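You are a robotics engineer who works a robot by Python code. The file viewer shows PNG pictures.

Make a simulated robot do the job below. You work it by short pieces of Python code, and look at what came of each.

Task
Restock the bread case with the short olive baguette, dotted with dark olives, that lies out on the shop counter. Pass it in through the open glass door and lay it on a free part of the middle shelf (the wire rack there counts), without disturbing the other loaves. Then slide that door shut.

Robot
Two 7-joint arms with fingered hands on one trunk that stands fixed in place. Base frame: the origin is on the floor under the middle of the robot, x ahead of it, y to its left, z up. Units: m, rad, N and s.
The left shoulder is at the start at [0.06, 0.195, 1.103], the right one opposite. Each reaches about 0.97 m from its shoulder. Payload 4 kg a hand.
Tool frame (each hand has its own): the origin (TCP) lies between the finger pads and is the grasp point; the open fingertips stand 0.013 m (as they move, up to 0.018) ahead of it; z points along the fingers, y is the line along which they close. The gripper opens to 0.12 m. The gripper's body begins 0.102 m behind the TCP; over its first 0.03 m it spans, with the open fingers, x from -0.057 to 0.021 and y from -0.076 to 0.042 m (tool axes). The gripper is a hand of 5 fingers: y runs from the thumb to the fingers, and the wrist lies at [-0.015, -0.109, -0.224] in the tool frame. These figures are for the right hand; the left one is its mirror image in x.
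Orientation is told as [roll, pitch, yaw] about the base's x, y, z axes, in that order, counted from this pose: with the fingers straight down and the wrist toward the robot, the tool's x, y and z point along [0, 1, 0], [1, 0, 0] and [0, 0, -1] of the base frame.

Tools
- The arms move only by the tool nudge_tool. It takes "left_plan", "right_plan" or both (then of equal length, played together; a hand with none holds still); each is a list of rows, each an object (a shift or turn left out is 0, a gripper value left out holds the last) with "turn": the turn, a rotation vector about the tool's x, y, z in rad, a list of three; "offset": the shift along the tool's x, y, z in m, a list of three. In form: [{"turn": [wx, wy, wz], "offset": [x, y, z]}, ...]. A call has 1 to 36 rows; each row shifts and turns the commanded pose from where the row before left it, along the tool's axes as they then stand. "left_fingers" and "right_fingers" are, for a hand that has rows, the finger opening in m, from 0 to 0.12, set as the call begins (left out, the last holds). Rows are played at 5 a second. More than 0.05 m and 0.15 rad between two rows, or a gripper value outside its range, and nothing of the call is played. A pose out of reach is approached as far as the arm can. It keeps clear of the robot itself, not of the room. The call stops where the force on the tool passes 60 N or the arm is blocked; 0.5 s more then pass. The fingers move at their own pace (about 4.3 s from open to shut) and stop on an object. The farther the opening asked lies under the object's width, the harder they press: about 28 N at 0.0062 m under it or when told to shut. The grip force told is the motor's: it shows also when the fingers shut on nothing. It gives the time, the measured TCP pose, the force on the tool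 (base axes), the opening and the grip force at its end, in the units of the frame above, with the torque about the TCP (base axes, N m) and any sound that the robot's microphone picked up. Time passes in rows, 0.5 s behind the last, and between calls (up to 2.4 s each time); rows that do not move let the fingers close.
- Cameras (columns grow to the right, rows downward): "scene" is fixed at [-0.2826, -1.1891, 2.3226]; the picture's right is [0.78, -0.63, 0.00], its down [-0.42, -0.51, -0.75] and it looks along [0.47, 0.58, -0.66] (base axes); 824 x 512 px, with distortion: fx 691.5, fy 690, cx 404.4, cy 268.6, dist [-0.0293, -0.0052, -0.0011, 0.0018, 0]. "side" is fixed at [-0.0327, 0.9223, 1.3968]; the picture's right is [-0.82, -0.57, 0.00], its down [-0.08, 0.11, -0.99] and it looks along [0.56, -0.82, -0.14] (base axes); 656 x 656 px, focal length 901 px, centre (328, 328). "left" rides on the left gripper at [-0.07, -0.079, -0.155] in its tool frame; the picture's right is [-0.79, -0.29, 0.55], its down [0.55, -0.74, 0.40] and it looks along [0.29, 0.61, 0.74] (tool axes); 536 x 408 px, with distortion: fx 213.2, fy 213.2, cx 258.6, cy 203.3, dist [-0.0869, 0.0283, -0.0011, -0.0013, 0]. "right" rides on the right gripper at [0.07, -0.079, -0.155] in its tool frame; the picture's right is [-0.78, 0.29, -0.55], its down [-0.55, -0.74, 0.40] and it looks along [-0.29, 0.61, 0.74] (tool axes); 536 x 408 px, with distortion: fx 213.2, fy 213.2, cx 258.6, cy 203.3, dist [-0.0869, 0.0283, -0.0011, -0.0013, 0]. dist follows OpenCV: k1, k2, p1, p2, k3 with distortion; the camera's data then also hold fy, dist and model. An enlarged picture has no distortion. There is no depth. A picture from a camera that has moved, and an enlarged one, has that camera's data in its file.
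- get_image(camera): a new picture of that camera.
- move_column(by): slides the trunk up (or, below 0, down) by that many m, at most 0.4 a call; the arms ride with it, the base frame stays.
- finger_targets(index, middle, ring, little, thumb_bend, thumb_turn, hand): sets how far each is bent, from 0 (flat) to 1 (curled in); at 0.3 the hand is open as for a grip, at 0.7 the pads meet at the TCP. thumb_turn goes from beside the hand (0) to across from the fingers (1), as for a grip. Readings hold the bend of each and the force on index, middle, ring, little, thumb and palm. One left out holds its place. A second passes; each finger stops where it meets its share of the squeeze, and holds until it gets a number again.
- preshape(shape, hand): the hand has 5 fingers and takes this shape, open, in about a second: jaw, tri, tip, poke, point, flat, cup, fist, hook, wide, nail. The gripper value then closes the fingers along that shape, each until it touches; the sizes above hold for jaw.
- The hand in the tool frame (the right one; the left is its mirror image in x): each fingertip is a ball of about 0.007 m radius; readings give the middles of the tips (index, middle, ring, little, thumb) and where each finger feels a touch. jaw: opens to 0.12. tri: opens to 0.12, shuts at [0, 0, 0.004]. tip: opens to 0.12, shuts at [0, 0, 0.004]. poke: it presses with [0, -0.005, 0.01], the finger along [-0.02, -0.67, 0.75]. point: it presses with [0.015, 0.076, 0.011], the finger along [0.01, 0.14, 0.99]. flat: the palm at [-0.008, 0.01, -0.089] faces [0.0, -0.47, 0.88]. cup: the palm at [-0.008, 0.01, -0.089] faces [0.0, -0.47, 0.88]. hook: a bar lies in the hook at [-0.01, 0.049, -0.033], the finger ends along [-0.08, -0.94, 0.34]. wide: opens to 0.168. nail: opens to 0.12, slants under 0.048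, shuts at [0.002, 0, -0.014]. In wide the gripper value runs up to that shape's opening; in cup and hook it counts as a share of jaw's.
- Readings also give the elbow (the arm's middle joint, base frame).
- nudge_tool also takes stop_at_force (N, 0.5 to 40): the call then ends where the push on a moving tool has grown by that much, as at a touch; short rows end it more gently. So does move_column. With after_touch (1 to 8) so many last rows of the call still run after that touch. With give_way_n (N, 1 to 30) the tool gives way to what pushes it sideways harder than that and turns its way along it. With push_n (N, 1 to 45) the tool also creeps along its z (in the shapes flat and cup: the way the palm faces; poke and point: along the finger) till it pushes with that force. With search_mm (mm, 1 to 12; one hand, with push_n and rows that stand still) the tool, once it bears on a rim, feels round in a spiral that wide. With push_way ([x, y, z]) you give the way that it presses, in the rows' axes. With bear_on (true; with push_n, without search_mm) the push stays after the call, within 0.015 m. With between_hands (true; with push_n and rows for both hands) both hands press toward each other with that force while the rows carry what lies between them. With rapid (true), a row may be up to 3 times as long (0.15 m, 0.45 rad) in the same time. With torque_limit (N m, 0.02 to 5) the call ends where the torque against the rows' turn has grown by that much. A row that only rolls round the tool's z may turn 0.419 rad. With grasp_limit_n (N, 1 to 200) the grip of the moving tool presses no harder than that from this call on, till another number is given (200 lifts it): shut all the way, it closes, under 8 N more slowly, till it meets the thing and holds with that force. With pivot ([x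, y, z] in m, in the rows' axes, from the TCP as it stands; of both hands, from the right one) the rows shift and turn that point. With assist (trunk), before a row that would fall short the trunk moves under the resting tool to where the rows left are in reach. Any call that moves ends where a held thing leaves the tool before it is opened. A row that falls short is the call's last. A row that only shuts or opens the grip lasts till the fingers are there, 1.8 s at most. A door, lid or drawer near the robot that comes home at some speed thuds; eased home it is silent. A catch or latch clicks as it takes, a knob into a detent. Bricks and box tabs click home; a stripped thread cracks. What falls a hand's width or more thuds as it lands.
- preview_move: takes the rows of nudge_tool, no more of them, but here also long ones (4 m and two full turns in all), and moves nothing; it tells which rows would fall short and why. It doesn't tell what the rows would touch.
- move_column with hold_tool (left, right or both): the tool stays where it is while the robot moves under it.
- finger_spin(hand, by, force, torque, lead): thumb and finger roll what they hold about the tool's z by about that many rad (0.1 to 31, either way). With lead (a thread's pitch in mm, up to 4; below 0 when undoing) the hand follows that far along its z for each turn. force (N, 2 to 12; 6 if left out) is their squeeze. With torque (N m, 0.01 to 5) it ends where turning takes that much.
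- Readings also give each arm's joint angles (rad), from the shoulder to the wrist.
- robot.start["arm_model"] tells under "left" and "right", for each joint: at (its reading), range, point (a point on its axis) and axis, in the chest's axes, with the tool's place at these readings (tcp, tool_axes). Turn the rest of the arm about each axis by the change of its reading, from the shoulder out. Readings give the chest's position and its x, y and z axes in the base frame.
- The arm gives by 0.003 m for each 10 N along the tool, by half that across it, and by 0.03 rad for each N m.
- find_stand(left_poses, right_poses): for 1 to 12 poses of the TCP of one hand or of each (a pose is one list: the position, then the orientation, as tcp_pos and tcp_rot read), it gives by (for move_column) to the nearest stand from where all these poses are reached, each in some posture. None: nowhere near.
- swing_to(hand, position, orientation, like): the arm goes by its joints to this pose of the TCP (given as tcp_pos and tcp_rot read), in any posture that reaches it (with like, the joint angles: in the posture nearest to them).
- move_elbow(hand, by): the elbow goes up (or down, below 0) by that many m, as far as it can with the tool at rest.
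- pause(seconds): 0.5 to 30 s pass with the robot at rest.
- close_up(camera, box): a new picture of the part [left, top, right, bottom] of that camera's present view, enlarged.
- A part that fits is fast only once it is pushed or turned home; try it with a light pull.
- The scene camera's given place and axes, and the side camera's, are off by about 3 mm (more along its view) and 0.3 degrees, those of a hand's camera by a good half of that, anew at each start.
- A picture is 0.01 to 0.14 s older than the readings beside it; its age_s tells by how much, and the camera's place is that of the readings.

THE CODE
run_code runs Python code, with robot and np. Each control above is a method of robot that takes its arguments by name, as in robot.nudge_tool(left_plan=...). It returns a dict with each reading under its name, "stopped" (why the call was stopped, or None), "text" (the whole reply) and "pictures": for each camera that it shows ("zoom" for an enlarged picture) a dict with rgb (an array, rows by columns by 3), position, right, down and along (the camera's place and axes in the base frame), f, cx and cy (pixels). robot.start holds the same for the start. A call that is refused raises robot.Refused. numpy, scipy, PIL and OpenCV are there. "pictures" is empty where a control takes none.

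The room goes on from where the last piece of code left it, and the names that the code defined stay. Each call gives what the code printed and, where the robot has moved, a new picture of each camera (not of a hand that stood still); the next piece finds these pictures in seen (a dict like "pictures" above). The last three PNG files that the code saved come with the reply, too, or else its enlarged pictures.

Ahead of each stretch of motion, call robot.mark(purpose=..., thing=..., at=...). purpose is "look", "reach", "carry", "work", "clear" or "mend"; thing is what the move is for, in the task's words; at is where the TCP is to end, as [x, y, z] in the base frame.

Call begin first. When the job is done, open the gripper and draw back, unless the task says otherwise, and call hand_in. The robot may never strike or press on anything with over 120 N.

Request:
begin()

```text
The code runs in /workdir/runs/start0.
time: 0.0
left_tcp_pos: [0.4556, 0.1794, 1.3128]
left_tcp_rot: [0.0, 0.001, 0.0]
left_ft_force: [-0.1, -0.1, 0.4]
left_ft_torque: [0.01, 0.01, 0.0]
left_grip_width: 0.1196
left_finger_force: 0.0
left_shape: jaw
left_bend: [0.3, 0.3, 0.3, 0.3, 0.3, 0.97]
left_finger forces: [0.1, 0.0, 0.0, 0.1, 0.0, 0.0]
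left_fingertips: [[-0.0055, 0.0669, 0.0051], [0.0112, 0.0674, 0.0046], [0.0277, 0.0679, 0.0003], [0.0432, 0.0686, -0.0178], [0.0005, -0.0666, 0.0012]]
left_joint angles: [-0.318, -0.218, 0.265, 1.843, -0.597, 1.155, 0.618]
left_elbow: [0.0191, 0.3152, 1.4332]
right_tcp_pos: [0.4849, -0.2716, 1.3151]
right_tcp_rot: [0.0, 0.001, -0.001]
right_ft_force: [-0.1, -0.1, -0.7]
right_ft_torque: [-0.01, 0.01, 0.03]
right_grip_width: 0.1199
right_finger_force: 0.1
right_shape: jaw
right_bend: [0.3, 0.3, 0.3, 0.3, 0.3, 0.97]
right_finger forces: [0.0, 0.1, 0.1, 0.1, 0.0, 0.0]
right_fingertips: [[0.0058, 0.0666, 0.0048], [-0.011, 0.0672, 0.0051], [-0.028, 0.0685, -0.0002], [-0.0426, 0.0688, -0.0182], [-0.0003, -0.0664, 0.0023]]
right_joint angles: [-0.099, -0.197, 0.222, 1.712, -0.482, 1.108, 0.316]
right_elbow: [0.0255, -0.3102, 1.4377]
trunk travel left (down, up): [-0.525, 0.065]
chest position: [0.0007, 0.0, 1.1026]
chest axes: [[1.0, 0.0, -0.0007], [0.0, 1.0, 0.0001], [0.0007, -0.0001, 1.0]]
at 0 s; pictures: scene, right, left, side
```

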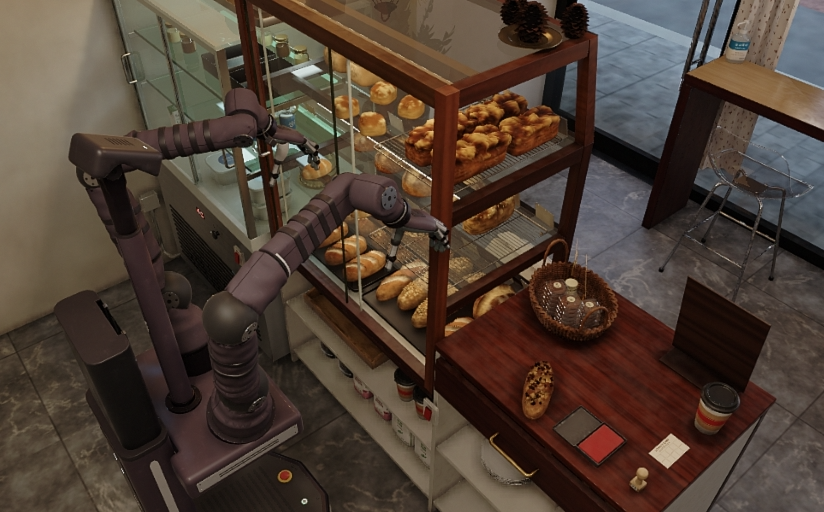

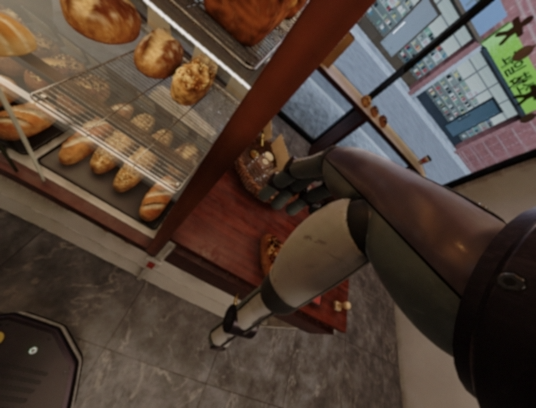

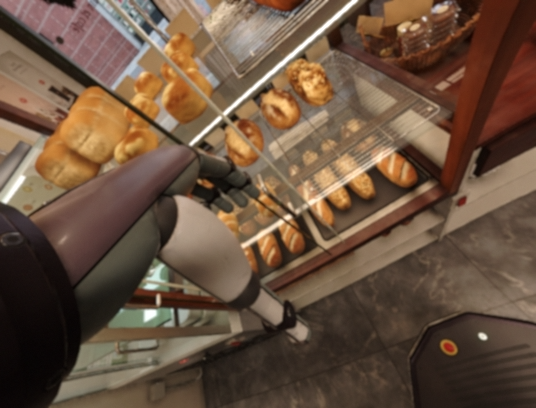

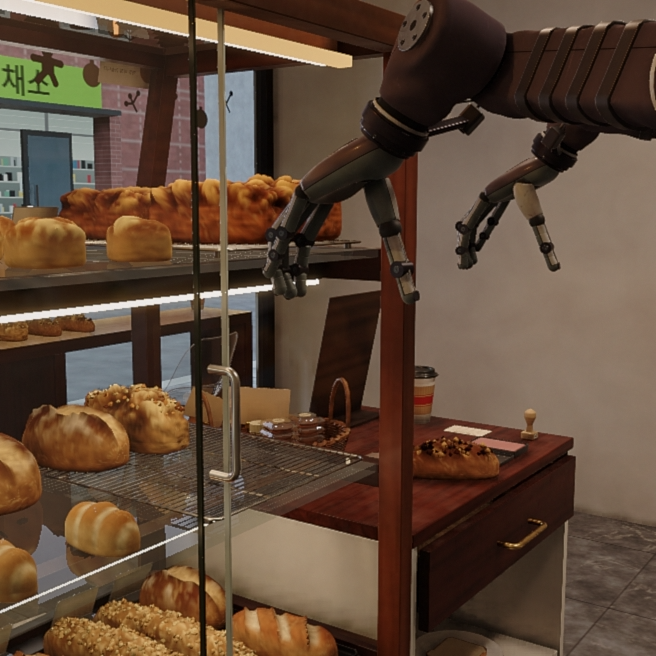

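```python
import json
from PIL import Image
print(robot.start.keys())
for k,v in robot.start['pictures'].items():
    print(k, {a:(b if a!='rgb' else b.shape) for a,b in v.items()})
print(robot.start['arm_model'])
S=robot.start['pictures']
def zoom(cam,box,name):
    r=robot.close_up(camera=cam,box=box)
    p=r['pictures']['zoom']
    Image.fromarray(p['rgb']).save(name+'.png')
    return p
z1=zoom('scene',[220,0,620,420],'z1')
z2=zoom('scene',[480,330,620,450],'z2')
z3=zoom('side',[380,380,560,520],'z3')
print({a:(b if a!='rgb' else b.shape) for a,b in z1.items()})
```

```text
dict_keys(['stopped', 'text', 'time', 'left_tcp_pos', 'left_tcp_rot', 'left_ft_force', 'left_ft_torque', 'left_grip_width', 'left_finger_force', 'left_shape', 'left_bend', 'left_finger forces', 'left_fingertips', 'left_joint angles', 'left_elbow', 'right_tcp_pos', 'right_tcp_rot', 'right_ft_force', 'right_ft_torque', 'right_grip_width', 'right_finger_force', 'right_shape', 'right_bend', 'right_finger forces', 'right_fingertips', 'right_joint angles', 'right_elbow', 'trunk travel left (down, up)', 'chest position', 'chest axes', 'pictures', 'arm_model'])
scene {'position': array([-0.2826, -1.1891,  2.3226]), 'right': array([ 0.7777, -0.6286,  0.    ]), 'down': array([-0.4153, -0.5138, -0.7507]), 'along': array([ 0.4719,  0.5838, -0.6607]), 'f': 691.5, 'cx': 404.4, 'cy': 268.6, 'fy': 690.0, 'dist': array([-0.0293, -0.0052, -0.0011,  0.0018,  0.    ]), 'model': 'radial', 'age_s': 0.02, 'rgb': (512, 824, 3)}
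right {'position': array([ 0.4071, -0.2015,  1.4694]), 'right': array([ 0.2919, -0.7848,  0.5467]), 'down': array([-0.7345, -0.55  , -0.3974]), 'along': array([ 0.6125, -0.2855, -0.737 ]), 'f': 213.2, 'cx': 258.6, 'cy': 203.3, 'fy': 213.2, 'dist': array([-0.0869,  0.0283, -0.0011, -0.0013,  0.    ]), 'model': 'radial', 'age_s': 0.043, 'rgb': (408, 536, 3)}
left {'position': array([0.3782, 0.1107, 1.468 ]), 'right': array([-0.2909, -0.7848, -0.5473]), 'down': array([-0.7349,  0.5496, -0.3974]), 'along': array([ 0.6126,  0.2866, -0.7366]), 'f': 213.2, 'cx': 258.6, 'cy': 203.3, 'fy': 213.2, 'dist': array([-0.0869,  0.0283, -0.0011, -0.0013,  0.    ]), 'model': 'radial', 'age_s': 0.039, 'rgb': (408, 536, 3)}
side {'position': array([-0.0327,  0.9223,  1.3968]), 'right': array([-0.8237, -0.5671,  0.    ]), 'down': array([-0.0791,  0.1149, -0.9902]), 'along': array([ 0.5615, -0.8156, -0.1395]), 'f': 901.2, 'cx': 328.0, 'cy': 328.0, 'age_s': 0.021, 'rgb': (656, 656, 3)}
{'left': {'at': [-0.31765, -0.21886, 0.26459, 1.84342, -0.59708, 1.15593, 0.61697], 'range': [[-2.25147, 2.25147], [-1.46608, 2.05949], [-2.56563, 2.56563], [0.03491, 2.56563], [-2.86234, 2.86234], [-2.00713, 2.00713], [-3.00197, 3.00197]], 'point': [[0.0593, 0.1378, -0.1558], [0.0592, 0.1948, 0.0003], [0.0373, 0.2369, 0.0947], [0.017, 0.3187, 0.3295], [0.1126, 0.2688, 0.3804], [0.3443, 0.1945, 0.434], [0.3865, 0.1945, 0.3782]], 'axis': [[-0.0007, 0.343, 0.9393], [0.3125, 0.8924, -0.3256], [0.2069, -0.3985, -0.8935], [0.5442, 0.8059, -0.2334], [-0.8388, 0.5291, -0.1288], [0.4611, 0.8159, 0.3488], [-0.6031, -0.0002, 0.7977]], 'slides': [False, False, False, False, False, False, False], 'tcp': [0.4533, 0.1795, 0.2105], 'tool_axes': [[-0.0006, 1.0, -0.0002], [1.0, 0.0006, 0.0016], [0.0016, -0.0002, -1.0]]}, 'right':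 {'at': [-0.09948, -0.1974, 0.22218, 1.71217, -0.48241, 1.10846, 0.31503], 'range': [[-2.25147, 2.25147], [-1.46608, 2.05949], [-2.56563, 2.56563], [0.03491, 2.56563], [-2.86234, 2.86234], [-2.00713, 2.00713], [-3.00197, 3.00197]], 'point': [[0.0593, -0.1375, -0.1558], [0.0592, -0.1945, 0.0004], [0.0385, -0.232, 0.097], [0.0253, -0.3107, 0.3333], [0.1302, -0.2913, 0.3867], [0.3743, -0.2863, 0.4364], [0.4164, -0.2863, 0.3805]], 'axis': [[0.0007, 0.3428, -0.9394], [-0.0995, 0.9348, 0.341], [-0.1957, -0.3544, 0.9144], [-0.3121, 0.9064, 0.2845], [0.948, 0.2773, 0.1564], [-0.2473, 0.9508, -0.1868], [0.6023, -0.0001, -0.7983]], 'slides': [False, False, False, False, False, False, False], 'tcp': [0.483, -0.2713, 0.2128], 'tool_axes': [[0.0001, 1.0, -0.0001], [1.0, -0.0001, 0.0006], [0.0006, -0.0001, -1.0]]}}
{'position': array([-0.2826, -1.1891,  2.3226]), 'right': array([ 0.7777, -0.6286,  0.    ]), 'down': array([-0.4153, -0.5138, -0.7507]), 'along': array([ 0.4719,  0.5838, -0.6607]), 'f': 834.4, 'cx': 393.5, 'cy': 326.8, 'age_s': 0.02, 'rgb': (511, 824, 3)}
at 0 s; pictures: z1.png, z2.png, z3.png
```

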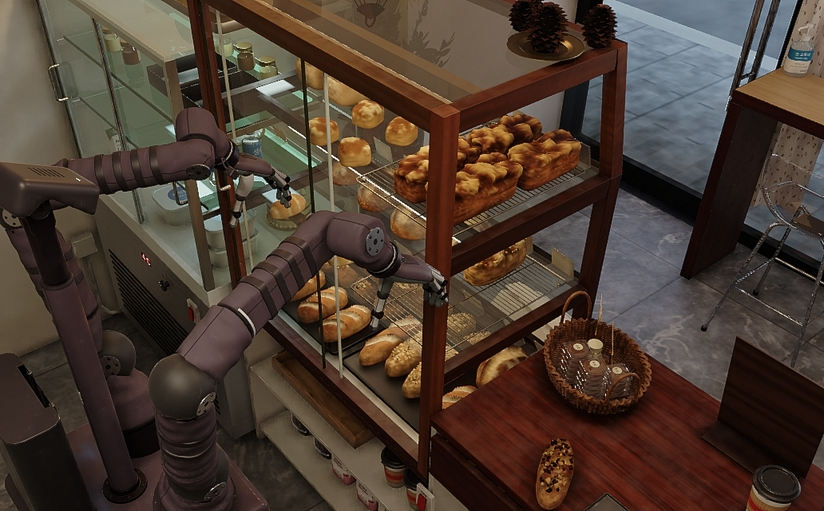

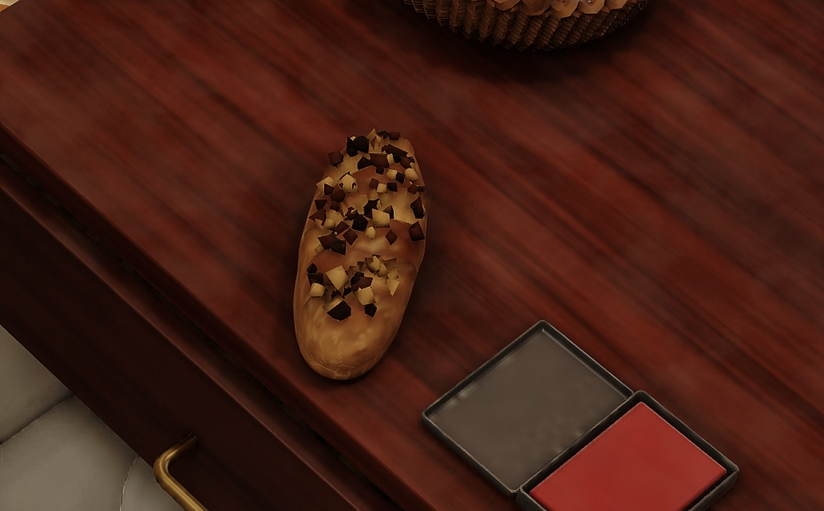

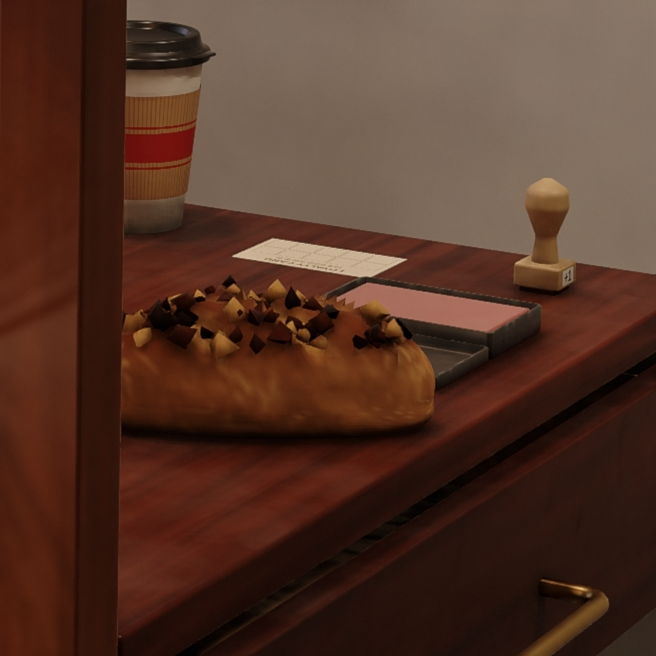

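```python
z4=zoom('side',[130,320,420,610],'z4')
z5=zoom('scene',[250,190,470,410],'z5')
z6=zoom('scene',[220,0,470,200],'z6')
```

```text
at 0 s; pictures: z4.png, z5.png, z6.png
```

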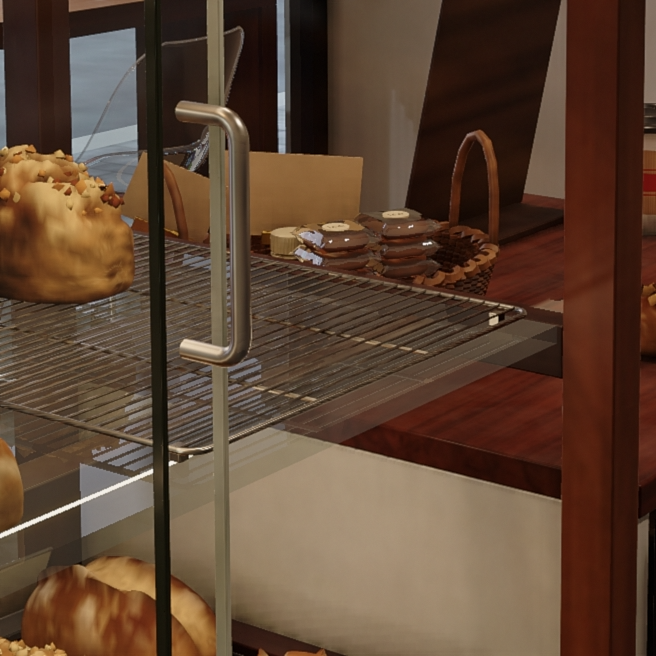

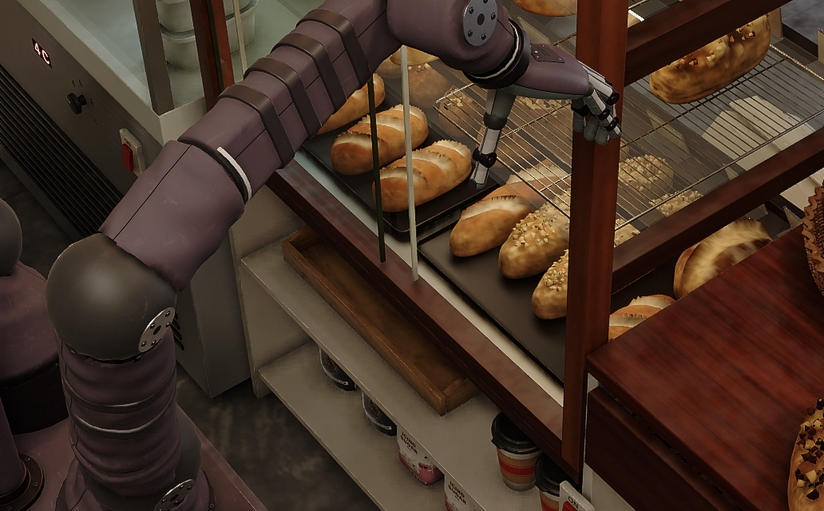

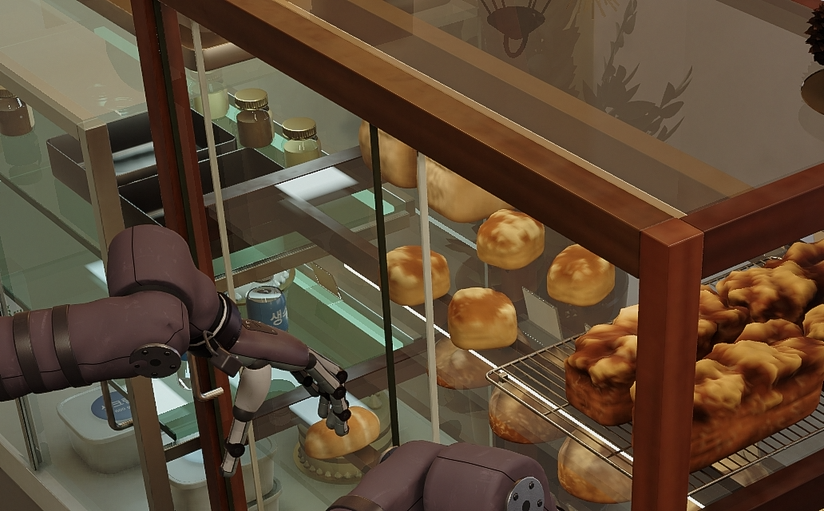

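```python
z7=zoom('left',[200,20,500,280],'z7')
z8=zoom('right',[0,0,300,280],'z8')
z9=zoom('left',[20,0,300,220],'z9')
```

```text
at 0 s; pictures: z7.png, z8.png, z9.png
```

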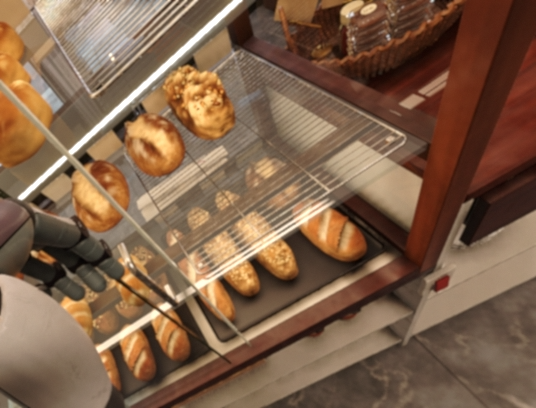

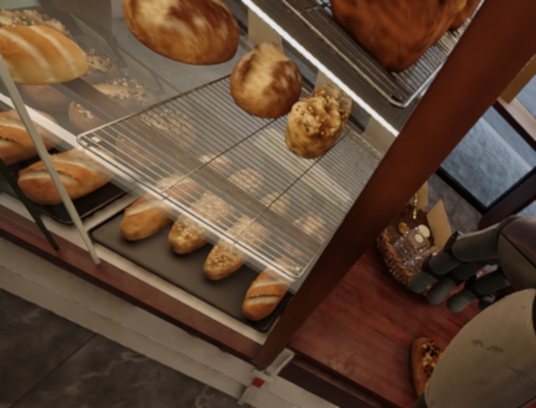

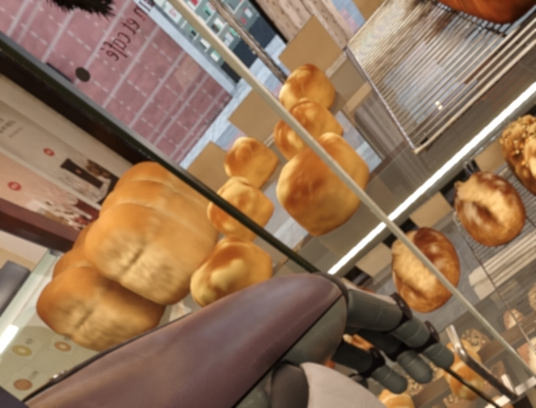

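```python
import cv2
np.set_printoptions(precision=4,suppress=True)
def ray(p,u,v):
    fy=p.get('fy',p['f'])
    if 'dist' in p and p['dist'] is not None:
        K=np.array([[p['f'],0,p['cx']],[0,fy,p['cy']],[0,0,1.]])
        x,y=cv2.undistortPoints(np.array([[[u,v]]],float),K,np.array(p['dist'],float))[0,0]
    else:
        x,y=(u-p['cx'])/p['f'],(v-p['cy'])/fy
    d=np.array(p['along'])+x*np.array(p['right'])+y*np.array(p['down'])
    return np.array(p['position'],float),d/np.linalg.norm(d)
def tri(*obs):
    A=np.zeros((3,3));b=np.zeros(3);rs=[ray(*o) for o in obs]
    for o,d in rs:
        M=np.eye(3)-np.outer(d,d);A+=M;b+=M@o
    X=np.linalg.solve(A,b)
    return X,[round(float(np.linalg.norm(np.cross(X-o,d))),4) for o,d in rs]
def onplane(p,u,v,ax,val):
    o,d=ray(p,u,v);return o+d*(val-o[ax])/d[ax]
def proj(p,X):
    X=np.atleast_2d(np.array(X,float))-p['position']
    c=np.stack([X@p['right'],X@p['down'],X@p['along']],1)
    fy=p.get('fy',p['f'])
    K=np.array([[p['f'],0,p['cx']],[0,fy,p['cy']],[0,0,1.]])
    return cv2.projectPoints(c,np.zeros(3),np.zeros(3),K,np.array(p.get('dist',np.zeros(5)),float))[0][:,0]
print('rack front right',tri((z4,526,312),(z7,406,138),(z8,298,279)))
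print('rack front left',tri((z4,186,452),(z8,78,138),(z5,436,104)))
print('stamp top',tri((z3,547,180),(S['scene'],642,469)))
print('pad corner',tri((z3,540,305),(z2,738,468)))
print('light edge bottom',tri((z5,415,281),(z7,247,343),(z8,98,263)))
print('dark edge bottom',tri((z5,383,262),(z7,230,362),(z8,57,249)))
print('counter corner near case',tri((S['scene'],437,346),(S['side'],412,541)))
print('counter far corner', tri((S['scene'],775,399),(S['side'],360,407)))
for n,p in dict(z2=z2,z3=z3,z4=z4,z5=z5,z6=z6,z7=z7,z8=z8).items(): print(n,p['f'],p['cx'],p['cy'],p['rgb'].shape)
za=zoom('side',[195,350,255,490],'za')
zb=zoom('left',[220,120,340,270],'zb')
zc=zoom('right',[0,60,110,200],'zc')
```

```text
rack front right (array([ 0.6706, -0.1809,  1.0199]), [0.0063, 0.0052, 0.002])
rack front left (array([0.6682, 0.1499, 1.0204]), [0.0012, 0.0046, 0.0035])
stamp top (array([ 0.6729, -0.8545,  0.9614]), [0.0015, 0.0015])
pad corner (array([ 0.6826, -0.7878,  0.9293]), [0.0427, 0.0427])
light edge bottom (array([0.6387, 0.1675, 0.7015]), [0.0094, 0.0106, 0.0013])
dark edge bottom (array([0.6212, 0.2247, 0.7068]), [0.0079, 0.0071, 0.003])
counter corner near case (array([ 0.6075, -0.2317,  0.885 ]), [0.0011, 0.0011])
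counter far corner (array([ 1.1524, -0.9316,  0.8931]), [0.0069, 0.0069])
z2 2915.0 -203.5 -259.6 (511, 824, 3)
z3 3284.3 -189.5 -116.6 (656, 656, 3)
z4 2038.5 447.9 18.1 (656, 656, 3)
z5 1597.6 515.3 182.1 (511, 824, 3)
z6 1748.0 563.9 684.7 (511, 824, 3)
z7 313.9 121.8 286.2 (408, 536, 3)
z8 291.6 409.5 295.7 (408, 536, 3)
at 0 s; pictures: za.png, zb.png, zc.png
```

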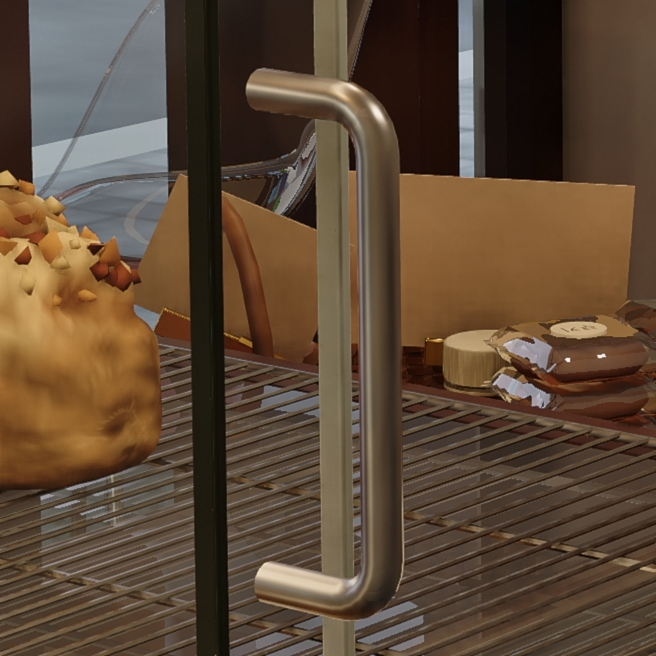

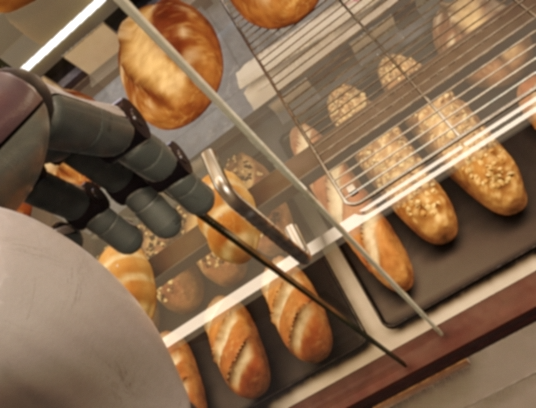

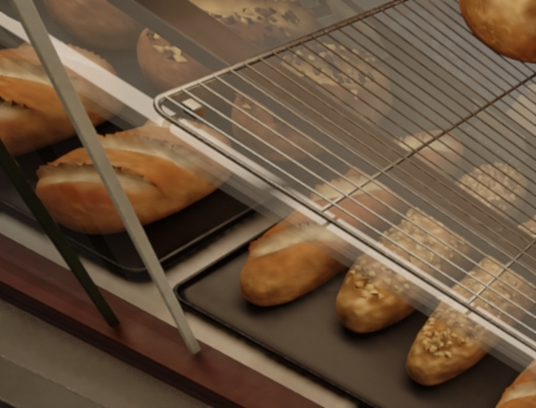

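```python
print('handle top base',tri((za,255,90),(zb,207,152)))
print('handle bot base',tri((za,263,581),(zb,291,227)))
print('handle top bend',tri((za,365,112),(zb,222,188)))
print('handle bot bend',tri((za,370,590),(zb,303,256)))
def vline(*obs):
    # vertical line through rays: intersect in xy
    A=[];b=[]
    for o in obs:
        c,d=ray(*o);n=np.array([-d[1],d[0]]);n/=np.linalg.norm(n);A.append(n);b.append(n@c[:2])
    A=np.array(A);b=np.array(b);X=np.linalg.lstsq(A,b,rcond=None)[0]
    return X,A@X-b
print('bar',vline((za,379,200),(za,382,500),(zb,245,211),(zb,280,239)))
print('light edge',vline((za,331,20),(za,339,640),(zb,130,5),(zb,438,331),(zc,30,10),(zc,195,350),(z5,415,278),(z6,421,160)))
print('dark edge',vline((za,202,20),(za,212,640),(zb,215,222),(zb,404,363),(zc,5,160),(zc,113,323),(z5,383,260),(z6,374,130)))
zd=zoom('side',[280,180,460,360],'zd')
ze=zoom('scene',[400,150,600,330],'ze')
zf=zoom('right',[110,10,290,210],'zf')
```

```text
handle top base (array([0.6356, 0.1885, 1.2152]), [0.0042, 0.0042])
handle bot base (array([0.6358, 0.1884, 1.0939]), [0.0033, 0.0033])
handle top bend (array([0.6024, 0.1889, 1.2141]), [0.0052, 0.0052])
handle bot bend (array([0.603 , 0.1889, 1.0982]), [0.0045, 0.0045])
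bar (array([0.5944, 0.1883]), array([ 0.0002, -0.0002, -0.0003,  0.0003]))
light edge (array([0.6311, 0.161 ]), array([-0.0005, -0.001 ,  0.0016,  0.0007,  0.0035,  0.0016, -0.0053,
       -0.0018]))
dark edge (array([0.6174, 0.2199]), array([-0.0012, -0.0018,  0.0027,  0.0031,  0.0013,  0.0009, -0.0056,
       -0.0021]))
at 0 s; pictures: zd.png, ze.png, zf.png
```

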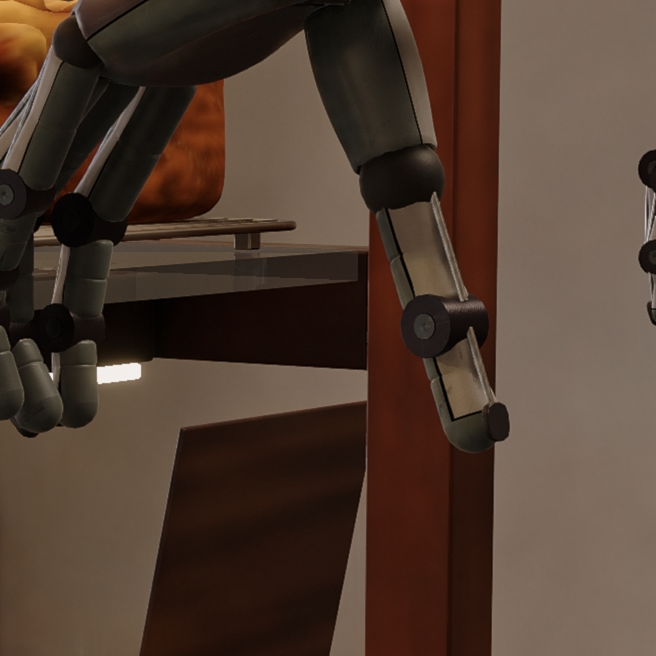

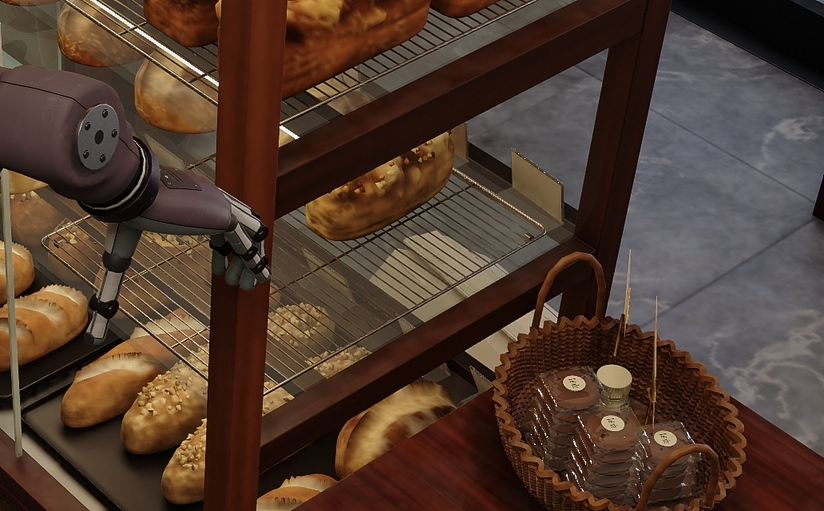

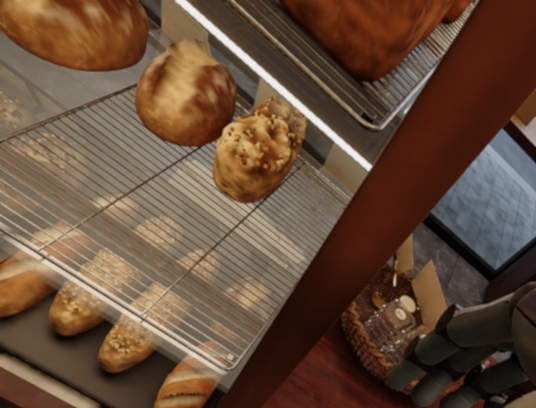

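```python
sc,sd,L0,R0=S['scene'],S['side'],S['left'],S['right']
print('rack corners scene',[onplane(ze,u,v,2,1.02) for u,v in [(42,243),(548,232),(455,170)]])
print('rack corners left',[onplane(z7,u,v,2,1.02) for u,v in [(406,138),(240,50)]])
print('nut loaf', [onplane(zf,u,v,2,1.03) for u,v in [(245,202),(215,180),(280,185)]],[onplane(ze,u,v,2,1.03) for u,v in [(310,225),(345,238),(400,217),(447,180)]])
print('round loaf', [onplane(zf,u,v,2,1.03) for u,v in [(180,144),(140,115),(225,130)]])
print('top rack front right',tri((zd,296,226),(zf,378,128)))
print('top rack front left',tri((z6,488,375),(z9,415,151)))
print('light strip end',tri((zd,140,371),(ze,296,137)))
# post
print('post side edges at x=.61',[onplane(sd,u,v,0,0.61) for u,v in [(380,500),(404,500),(413,500)]])
print('post: front-right',vline((zd,495,400),(z3,122,300),(z5,590,400),(z6,670,260)))
print('post: front-left',vline((zd,450,500),(z3,78,300),(z5,566,400),(z6,641,260)))
print('post: back-left',vline((zd,368,500),(z4,563,300),(z7,407,245),(zf,360,190),(zf,235,385)))
# baguette
for u,v in [(337,379),(295,320),(297,270),(318,180),(378,130),(412,145),(427,215),(412,300),(380,355)]:
    print(u,v,onplane(z2,u,v,2,0.91))
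print([onplane(z3,u,v,2,0.888) for u,v in [(125,430),(250,437),(400,432)]])
print('tip',tri((z2,335,368),(z3,432,395)))
print('pad',[onplane(z2,u,v,2,0.897) for u,v in [(423,415),(543,321),(640,392),(738,468)]])
print('paper',tri((z3,408,259),(sc,671,468)),tri((z3,232,256),(sc,671,433)), tri((z3,270,238),(sc,690,449)))
zg=zoom('side',[405,425,505,490],'zg')
zh=zoom('right',[240,215,330,305],'zh')
zi=zoom('side',[0,0,420,340],'zi')
```

```text
rack corners scene [array([0.6601, 0.1457, 1.02  ]), array([ 1.0938, -0.1806,  1.02  ]), array([ 1.0967, -0.0395,  1.02  ])]
rack corners left [array([ 0.6768, -0.1824,  1.02  ]), array([ 1.1132, -0.1834,  1.02  ])]
nut loaf [array([ 0.9159, -0.0548,  1.03  ]), array([ 0.9138, -0.008 ,  1.03  ]), array([ 0.9995, -0.0699,  1.03  ])] [array([ 0.8943, -0.02  ,  1.03  ]), array([ 0.908 , -0.0598,  1.03  ]), array([ 0.979 , -0.0706,  1.03  ]), array([ 1.066 , -0.0558,  1.03  ])]
round loaf [array([0.9286, 0.0549, 1.03  ]), array([0.9251, 0.1107, 1.03  ]), array([1.0199, 0.0395, 1.03  ])]
top rack front right (array([ 0.6712, -0.1802,  1.3436]), [0.006, 0.006])
top rack front left (array([0.6694, 0.1169, 1.3456]), [0.0039, 0.0039])
light strip end (array([ 0.731 , -0.1549,  1.285 ]), [0.007, 0.007])
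post side edges at x=.61 [array([ 0.61  , -0.1423,  0.9736]), array([ 0.61  , -0.2117,  0.9541]), array([ 0.61  , -0.2393,  0.9464])]
post: front-right (array([ 0.6062, -0.2319]), array([ 0.0002, -0.0002,  0.0027, -0.0027]))
post: front-left (array([ 0.6047, -0.1935]), array([ 0.0004, -0.0004, -0.0002,  0.0002]))
post: back-left (array([ 0.6431, -0.1913]), array([ 0.0022,  0.0008, -0.0034, -0.0003,  0.001 ]))
337 379 [ 0.6164 -0.5819  0.91  ]
295 320 [ 0.6283 -0.5366  0.91  ]
297 270 [ 0.6566 -0.5112  0.91  ]
318 180 [ 0.7184 -0.4702  0.91  ]
378 130 [ 0.7783 -0.4657  0.91  ]
412 145 [ 0.7857 -0.4878  0.91  ]
427 215 [ 0.7503 -0.532   0.91  ]
412 300 [ 0.694  -0.5705  0.91  ]
380 355 [ 0.6488 -0.586   0.91  ]
[array([ 0.7523, -0.5003,  0.888 ]), array([ 0.6945, -0.5259,  0.888 ]), array([ 0.6355, -0.5766,  0.888 ])]
tip (array([ 0.6195, -0.5765,  0.9108]), [0.001, 0.001])
pad [array([ 0.645 , -0.6257,  0.897 ]), array([ 0.7526, -0.6252,  0.897 ]), array([ 0.7569, -0.6952,  0.897 ]), array([ 0.7586, -0.7646,  0.897 ])]
paper (array([ 0.7719, -0.8809,  0.8956]), [0.0036, 0.0036]) (array([ 0.8584, -0.8211,  0.8961]), [0.0014, 0.0014]) (array([ 0.8591, -0.877 ,  0.894 ]), [0.0008, 0.0008])
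at 0 s; pictures: zg.png, zh.png, zi.png
```

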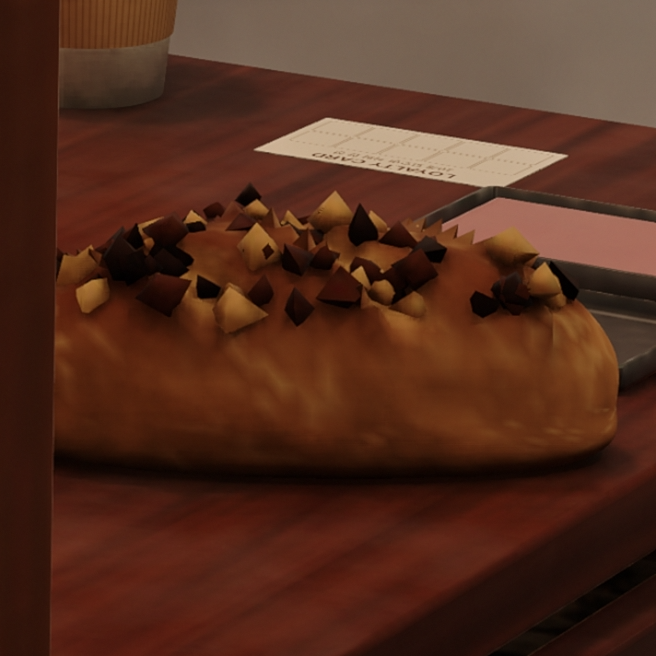

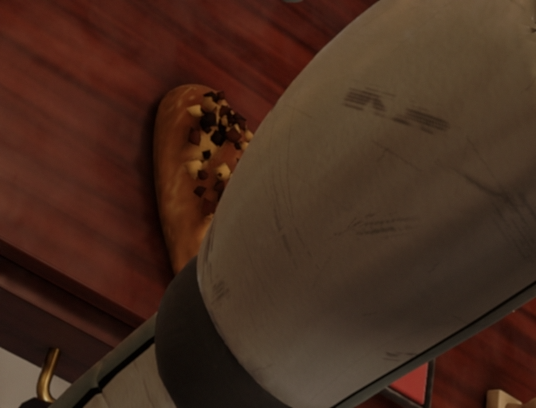

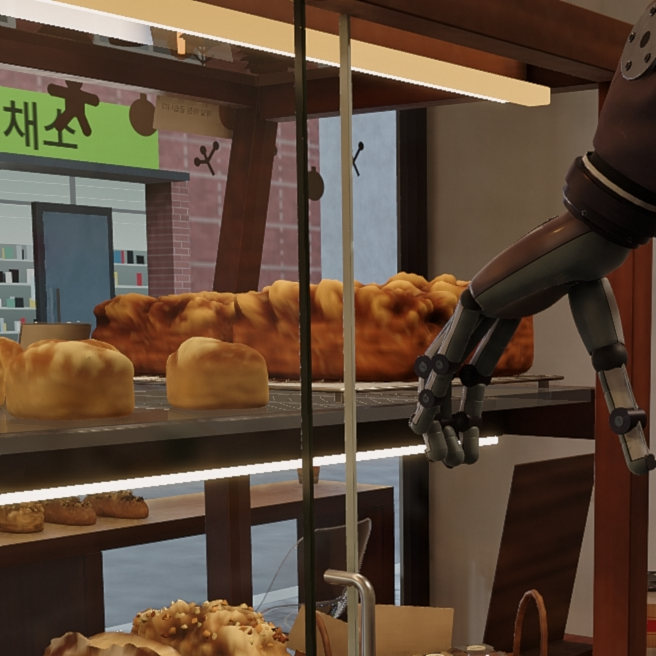

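```python
from scipy.spatial.transform import Rotation as Rot, Slerp
from PIL import ImageDraw
B0=np.array([[0,1,0],[1,0,0],[0,0,-1.]]).T
def Rof(rpy): return Rot.from_euler('xyz',rpy).as_matrix()@B0
def rpyof(R): return Rot.from_matrix(R@B0.T).as_euler('xyz')
def tips(r,h): return np.array(r[h+'_tcp_pos'])+np.array(r[h+'_fingertips'])@Rof(r[h+'_tcp_rot']).T
def draw(p,pts,name,rad=0.007):
    im=Image.fromarray(p['rgb']).copy();d=ImageDraw.Draw(im)
    for X,(u,v) in zip(pts,proj(p,pts)):
        r=max(1,rad*p['f']/((X-p['position'])@p['along']))
        d.ellipse([u-r,v-r,u+r,v+r],outline=(0,255,0))
    im.save(name+'.png')
st=robot.start
a=robot.close_up(camera='scene',box=[360,200,480,280])['pictures']['zoom'];draw(a,tips(st,'right'),'c1')
b=robot.close_up(camera='side',box=[440,170,580,310])['pictures']['zoom'];draw(b,tips(st,'right'),'c2')
c=robot.close_up(camera='side',box=[255,180,430,355])['pictures']['zoom'];draw(c,tips(st,'left'),'c3')
```

```text
at 0 s; pictures: c1.png, c2.png, c3.png
```

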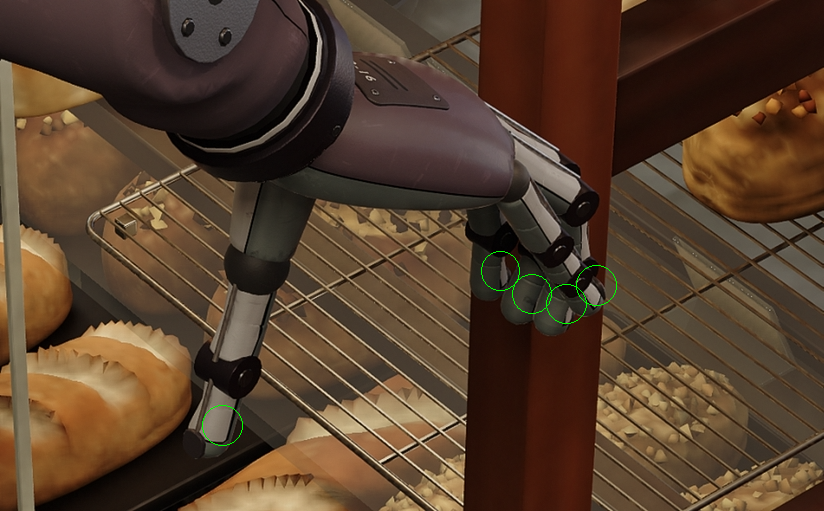

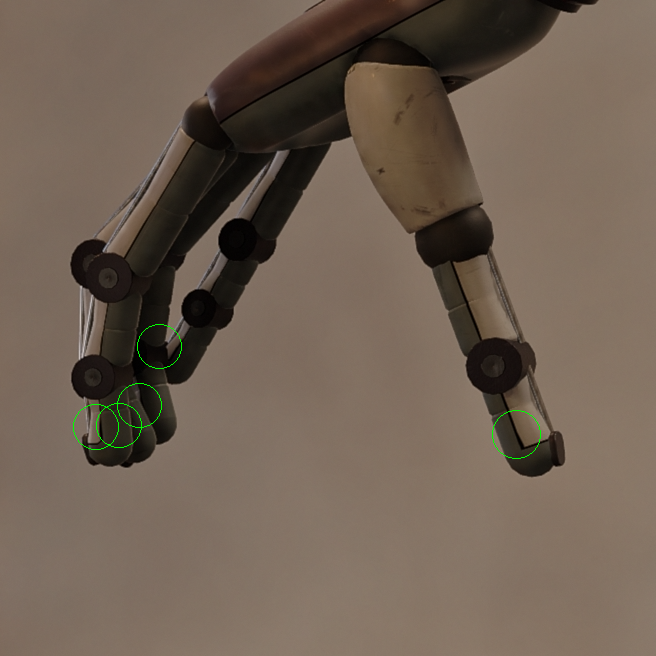

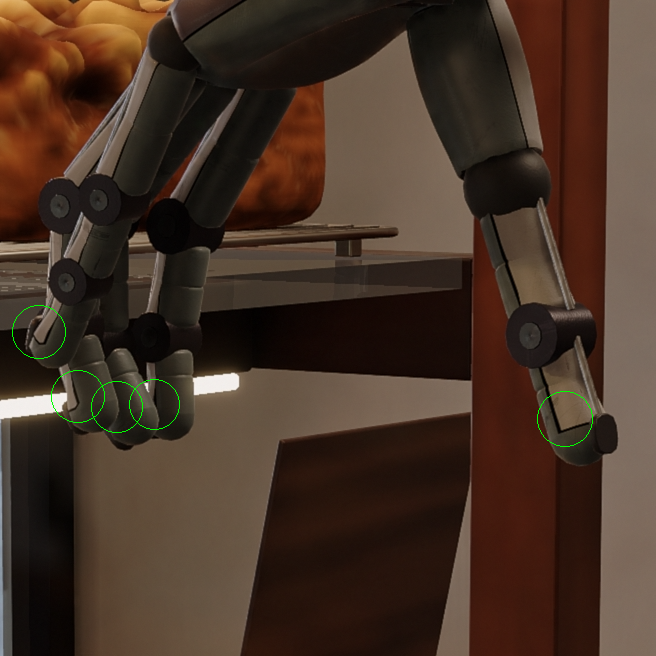

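```python
print(a['f'],b['f'],c['f'])
def fix(p):
    q=dict(p)
    if np.allclose(p['position'],sd['position'],atol=1e-3): o=(0.0034,0.0042)
    elif np.allclose(p['position'],sc['position'],atol=1e-3): o=(-0.003,0.0027)
    else: o=(0,0)
    q['cx']=p['cx']+o[0]*p['f'];q['cy']=p['cy']+o[1]*p['f'];return q
F=fix
print('paper',tri((F(z3),232,256),(F(sc),671,433)), tri((F(z3),270,238),(F(sc),690,449)))
print('counter corner near case',tri((F(z5),588,357),(F(z3),120,637)))
print('rack front right',tri((F(z4),526,312),(z7,406,138),(z8,298,279)))
print('rack front left',tri((F(z4),186,452),(zc,157,100),(F(a),89,228),(zb,348,203)))
print('handle top base',tri((F(za),255,90),(zb,207,152)))
print('handle bot base',tri((F(za),263,581),(zb,291,227)))
print('bar',vline((F(za),379,200),(F(za),382,500),(zb,245,211),(zb,280,239)))
print('light edge',vline((F(za),331,20),(F(za),339,640),(zb,130,5),(zb,438,331),(zc,30,10),(zc,195,350),(F(z5),415,278),(F(z6),421,160)))
print('dark edge',vline((F(za),202,20),(F(za),212,640),(zb,215,222),(zb,404,363),(zc,5,160),(zc,113,323),(F(z5),383,260),(F(z6),374,130)))
print('post: front-right',vline((F(zd),495,400),(F(z3),122,300),(F(z5),590,400),(F(z6),670,260)))
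print('post: front-left',vline((F(zd),450,500),(F(z3),78,300),(F(z5),566,400),(F(z6),641,260)))
print('top rack front right',tri((F(zd),296,226),(zf,378,128)))
print('light strip end',tri((F(zd),140,371),(F(ze),296,137)))
from scipy.optimize import least_squares
out={'s':(F(z2),[(337,379),(310,366),(297,340),(293,305),(297,265),(306,220),(320,178),(345,148),(380,131),(410,143),(422,178),(427,215),(424,260),(410,305),(390,345),(365,372)]),
     'd':(F(zg),[(60,458),(150,466),(300,472),(450,473),(560,465),(605,448),(618,410),(615,355),(595,315),(530,265),(460,243),(380,228),(290,222),(200,228),(110,250)]),
     'r':(zh,[(195,84),(170,92),(157,115),(153,160),(158,210),(172,265),(218,92),(245,125)])}
rays=[ray(p,u,v) for p,l in out.values() for u,v in l]
ZC=0.897
def fsup(X,q):
    cx,cy,th,A,B,H,zc_,e=q
    d=X-np.array([cx,cy,zc_]);u=d[:,0]*np.cos(th)+d[:,1]*np.sin(th);v=-d[:,0]*np.sin(th)+d[:,1]*np.cos(th)
    w=np.where(d[:,2]>0,d[:,2]/H,d[:,2]/0.016)
    return (abs(u/A)**e+abs(v/B)**e+abs(w)**e)**(1/e)-1
def res(q):
    r=[]
    for o,d in rays:
        t0=(np.array([q[0],q[1],.92])-o)@d
        r.append(fsup(o+np.outer(t0+np.linspace(-.12,.12,481),d),q).min())
    return np.array(r)
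s=least_squares(res,[.70,-.527,.56,.098,.036,.04,.912,2.5],x_scale=[.01,.01,.1,.01,.01,.01,.01,1]);print(s.x,np.round(s.fun,2))
```

```text
4408.3 4222.6 3378.1
paper (array([ 0.8648, -0.8219,  0.9021]), [0.0006, 0.0006]) (array([ 0.8654, -0.8777,  0.9002]), [0.003, 0.003])
counter corner near case (array([ 0.6108, -0.2318,  0.8995]), [0.0003, 0.0003])
rack front right (array([ 0.6708, -0.1795,  1.0235]), [0.0019, 0.0031, 0.0013])
rack front left (array([0.6723, 0.1487, 1.0235]), [0.0003, 0.0023, 0.0038, 0.0031])
handle top base (array([0.6369, 0.1894, 1.2175]), [0.0016, 0.0016])
handle bot base (array([0.6368, 0.1892, 1.0967]), [0.0007, 0.0007])
bar (array([0.5977, 0.1895]), array([ 0.0002, -0.0002, -0.0003,  0.0003]))
light edge (array([0.6352, 0.1616]), array([-0.0004, -0.001 ,  0.0014,  0.0005,  0.0004, -0.0016, -0.0011,
        0.0005]))
dark edge (array([0.6212, 0.2208]), array([-0.0011, -0.0017,  0.0019,  0.0023, -0.0017, -0.0021, -0.001 ,
        0.0006]))
post: front-right (array([ 0.612 , -0.2329]), array([ 0.0003, -0.0003,  0.0035, -0.0035]))
post: front-left (array([ 0.6105, -0.1946]), array([ 0.0005, -0.0005,  0.0006, -0.0006]))
top rack front right (array([ 0.6742, -0.1794,  1.3459]), [0.0026, 0.0026])
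light strip end (array([ 0.7369, -0.1561,  1.2896]), [0.0063, 0.0063])
[ 0.6983 -0.5304  0.5614  0.0893  0.0358  0.0503  0.914   2.4373] [ 0.02  0.01 -0.02 -0.03 -0.01  0.03  0.05 -0.01  0.01  0.01 -0.05 -0.01
  0.04 -0.   -0.03 -0.01  0.05 -0.02 -0.04  0.    0.06  0.03 -0.02 -0.01
 -0.   -0.   -0.02 -0.01  0.01 -0.   -0.02  0.   -0.02 -0.04 -0.01  0.02
 -0.03  0.01  0.04]
at 0 s; pictures: none, as the robot has not moved
```

```python
from scipy.interpolate import CubicSpline, PchipInterpolator
from scipy.spatial.transform import RotationSpline
rad=np.radians
def ori(yaw,pitch,roll=0): return Rof([rad(roll),-rad(pitch),rad(yaw)])
def path(wps,step=0.04,astep=0.12,ramp=3):
    P=np.array([w[0] for w in wps],float);Rs=Rot.from_matrix([w[1] for w in wps])
    ds=np.maximum(np.linalg.norm(np.diff(P,axis=0),axis=1)/step,(Rs[:-1].inv()*Rs[1:]).magnitude()/astep)
    t=np.r_[0,np.cumsum(ds)]
    cs=CubicSpline(t,P,bc_type='natural');sl=Slerp(t,Rs)
    tt=np.linspace(0,t[-1],600);PP=cs(tt);RR=sl(tt)
    u=np.r_[0,np.cumsum(np.maximum(np.linalg.norm(np.diff(PP,axis=0),axis=1)/step,(RR[:-1].inv()*RR[1:]).magnitude()/astep))]
    n=1
    while True:
        i=np.arange(n);v=np.minimum(1,np.minimum(i+1,n-i)/ramp)
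        if v.sum()>=u[-1]:break
        n+=1
    tq=np.clip(np.interp(np.cumsum(v)/v.sum()*u[-1],u,tt),0,t[-1])
    return [(cs(x),sl(x).as_matrix()) for x in tq]
def rows(start,poses):
    p,R=start;o=[]
    for q,Q in poses:
        o.append({'offset':(R.T@(q-p)).tolist(),'turn':Rot.from_matrix(R.T@Q).as_rotvec().tolist()});p,R=q,Q
    return o
def pose(r,h): return np.array(r[h+'_tcp_pos']),Rof(r[h+'_tcp_rot'])
def show(r,h):
    print('stopped',r['stopped'],'t',r['time'])
    for k in ['tcp_pos','tcp_rot','ft_force','ft_torque','grip_width','finger_force','finger forces','joint angles','elbow']: print(' ',k,r[h+'_'+k])
    print({k:v for k,v in r.items() if not k.startswith(('left','right')) and k not in('text','pictures','chest axes','stopped','time')})
Rg=ori(-57.8,15);print(Rg)
G=np.array([0.703,-0.527,0.931])
pre=G+np.array([-0.006,0.009,0.085])
cur=pose(st,'right')
reach=path([cur,(np.array([0.60,-0.44,1.19]),ori(-35,9)),(pre,Rg)])
Rp=ori(0,15)
carryW=[(G,Rg),(np.array([0.695,-0.522,0.99]),Rg),(np.array([0.57,-0.43,1.07]),ori(-38,15)),(np.array([0.495,-0.24,1.09]),ori(-16,15)),(np.array([0.525,-0.07,1.09]),ori(-2,15)),(np.array([0.63,-0.02,1.09]),Rp),(np.array([0.76,-0.02,1.078]),Rp)]
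carry=path(carryW)
print(len(reach),len(carry))
print(robot.preview_move(right_plan=rows(cur,reach+[(G,Rg)]))['text'])
print(robot.preview_move(right_plan=rows(cur,reach[::3]+[(G,Rg)]+carry[::2]+[(np.array([.76,-.02,1.05]),Rp)]))['text'])
print(np.array([p for p,_ in carry]))
```

```text
[[ 0.8462  0.5147  0.1379]
 [ 0.5329 -0.8174 -0.219 ]
 [ 0.      0.2588 -0.9659]]
14 24
every row is in reach
right fingertips at the last pose, as now bent (base frame): [[0.743, -0.579, 0.944], [0.729, -0.588, 0.944], [0.714, -0.597, 0.949], [0.699, -0.602, 0.966], [0.668, -0.472, 0.912]]
every row is in reach
right fingertips at the last pose, as now bent (base frame): [[0.825, -0.014, 1.063], [0.825, -0.031, 1.063], [0.825, -0.048, 1.068], [0.821, -0.063, 1.086], [0.695, -0.02, 1.031]]
[[ 0.7024 -0.5265  0.9443]
 [ 0.6998 -0.5249  0.9707]
 [ 0.6863 -0.517   1.007 ]
 [ 0.6606 -0.5013  1.0328]
 [ 0.6305 -0.4813  1.0496]
 [ 0.6001 -0.4581  1.0611]
 [ 0.5715 -0.4316  1.0696]
 [ 0.5468 -0.4011  1.0765]
 [ 0.5271 -0.3669  1.0819]
 [ 0.5127 -0.3299  1.0858]
 [ 0.5028 -0.2914  1.0884]
 [ 0.4964 -0.252   1.0898]
 [ 0.4926 -0.2123  1.0903]
 [ 0.4919 -0.1724  1.0904]
 [ 0.4962 -0.1328  1.0901]
 [ 0.5085 -0.0949  1.0899]
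 [ 0.5319 -0.0629  1.0901]
 [ 0.5648 -0.0405  1.0906]
 [ 0.602  -0.0263  1.0907]
 [ 0.6411 -0.0183  1.0895]
 [ 0.6808 -0.0157  1.0867]
 [ 0.7205 -0.0169  1.0826]
 [ 0.7468 -0.0189  1.0796]
 [ 0.76   -0.02    1.078 ]]
at 0 s; pictures: scene, side
```

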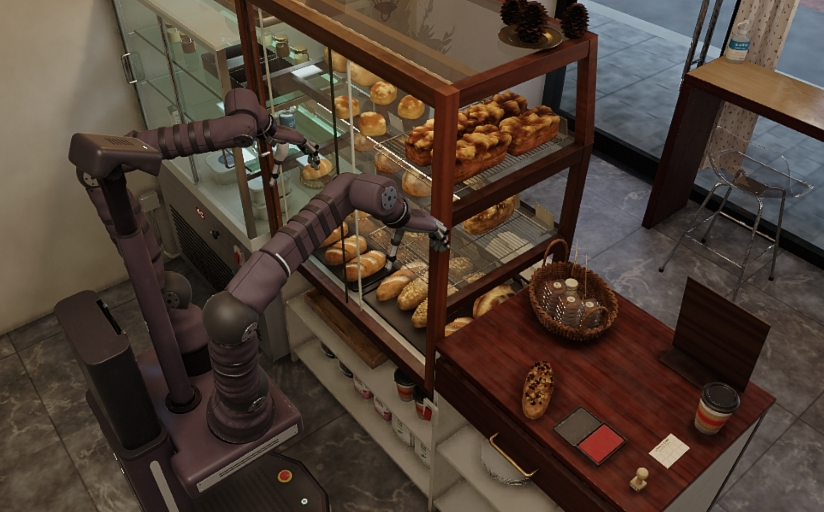

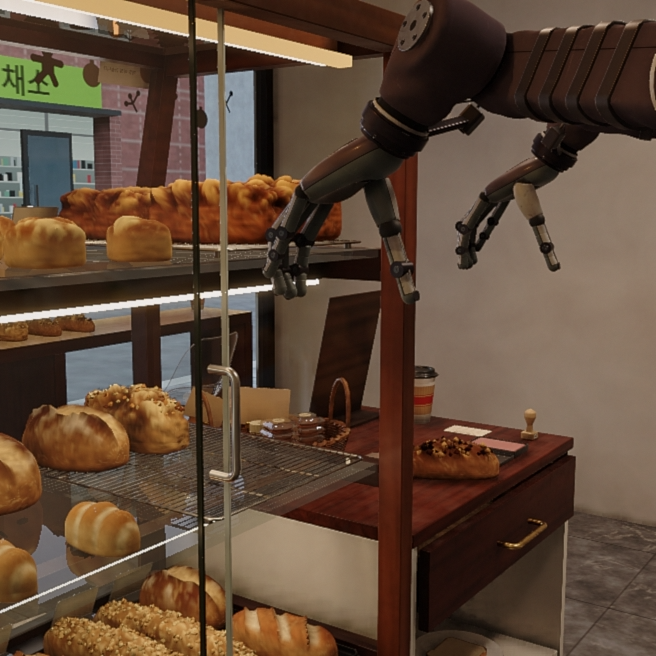

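```python
robot.mark(purpose='reach',thing='olive baguette',at=G.tolist())
r=robot.nudge_tool(right_plan=rows(cur,reach),right_fingers=0.106)
show(r,'right');cmdR=reach[-1]
a=robot.close_up(camera='scene',box=[460,300,620,440])['pictures']['zoom']
ft=np.array(r['right_fingertips'])@Rg.T
draw(F(a),np.r_[tips(r,'right'),G+ft],'c1')
b=robot.close_up(camera='side',box=[390,350,550,510])['pictures']['zoom'];draw(F(b),np.r_[tips(r,'right'),G+ft],'c2')
```

```text
stopped None t 4.2
  tcp_pos [0.6969, -0.5177, 1.016]
  tcp_rot [0.002, -0.262, -1.006]
  ft_force [0.4, -0.5, -0.5]
  ft_torque [0.0, -0.01, 0.02]
  grip_width 0.1069
  finger_force 0.0
  finger forces [0.0, 0.0, 0.0, 0.0, 0.0, 0.0]
  joint angles [0.206, 0.522, -0.103, 1.674, -1.67, 0.721, 1.918]
  elbow [0.2628, -0.3413, 1.3558]
{'trunk travel left (down, up)': [-0.525, 0.065], 'chest position': [0.0015, -0.0009, 1.1015]}
at 4 s; pictures: scene, right, side, c1.png, c2.png
```

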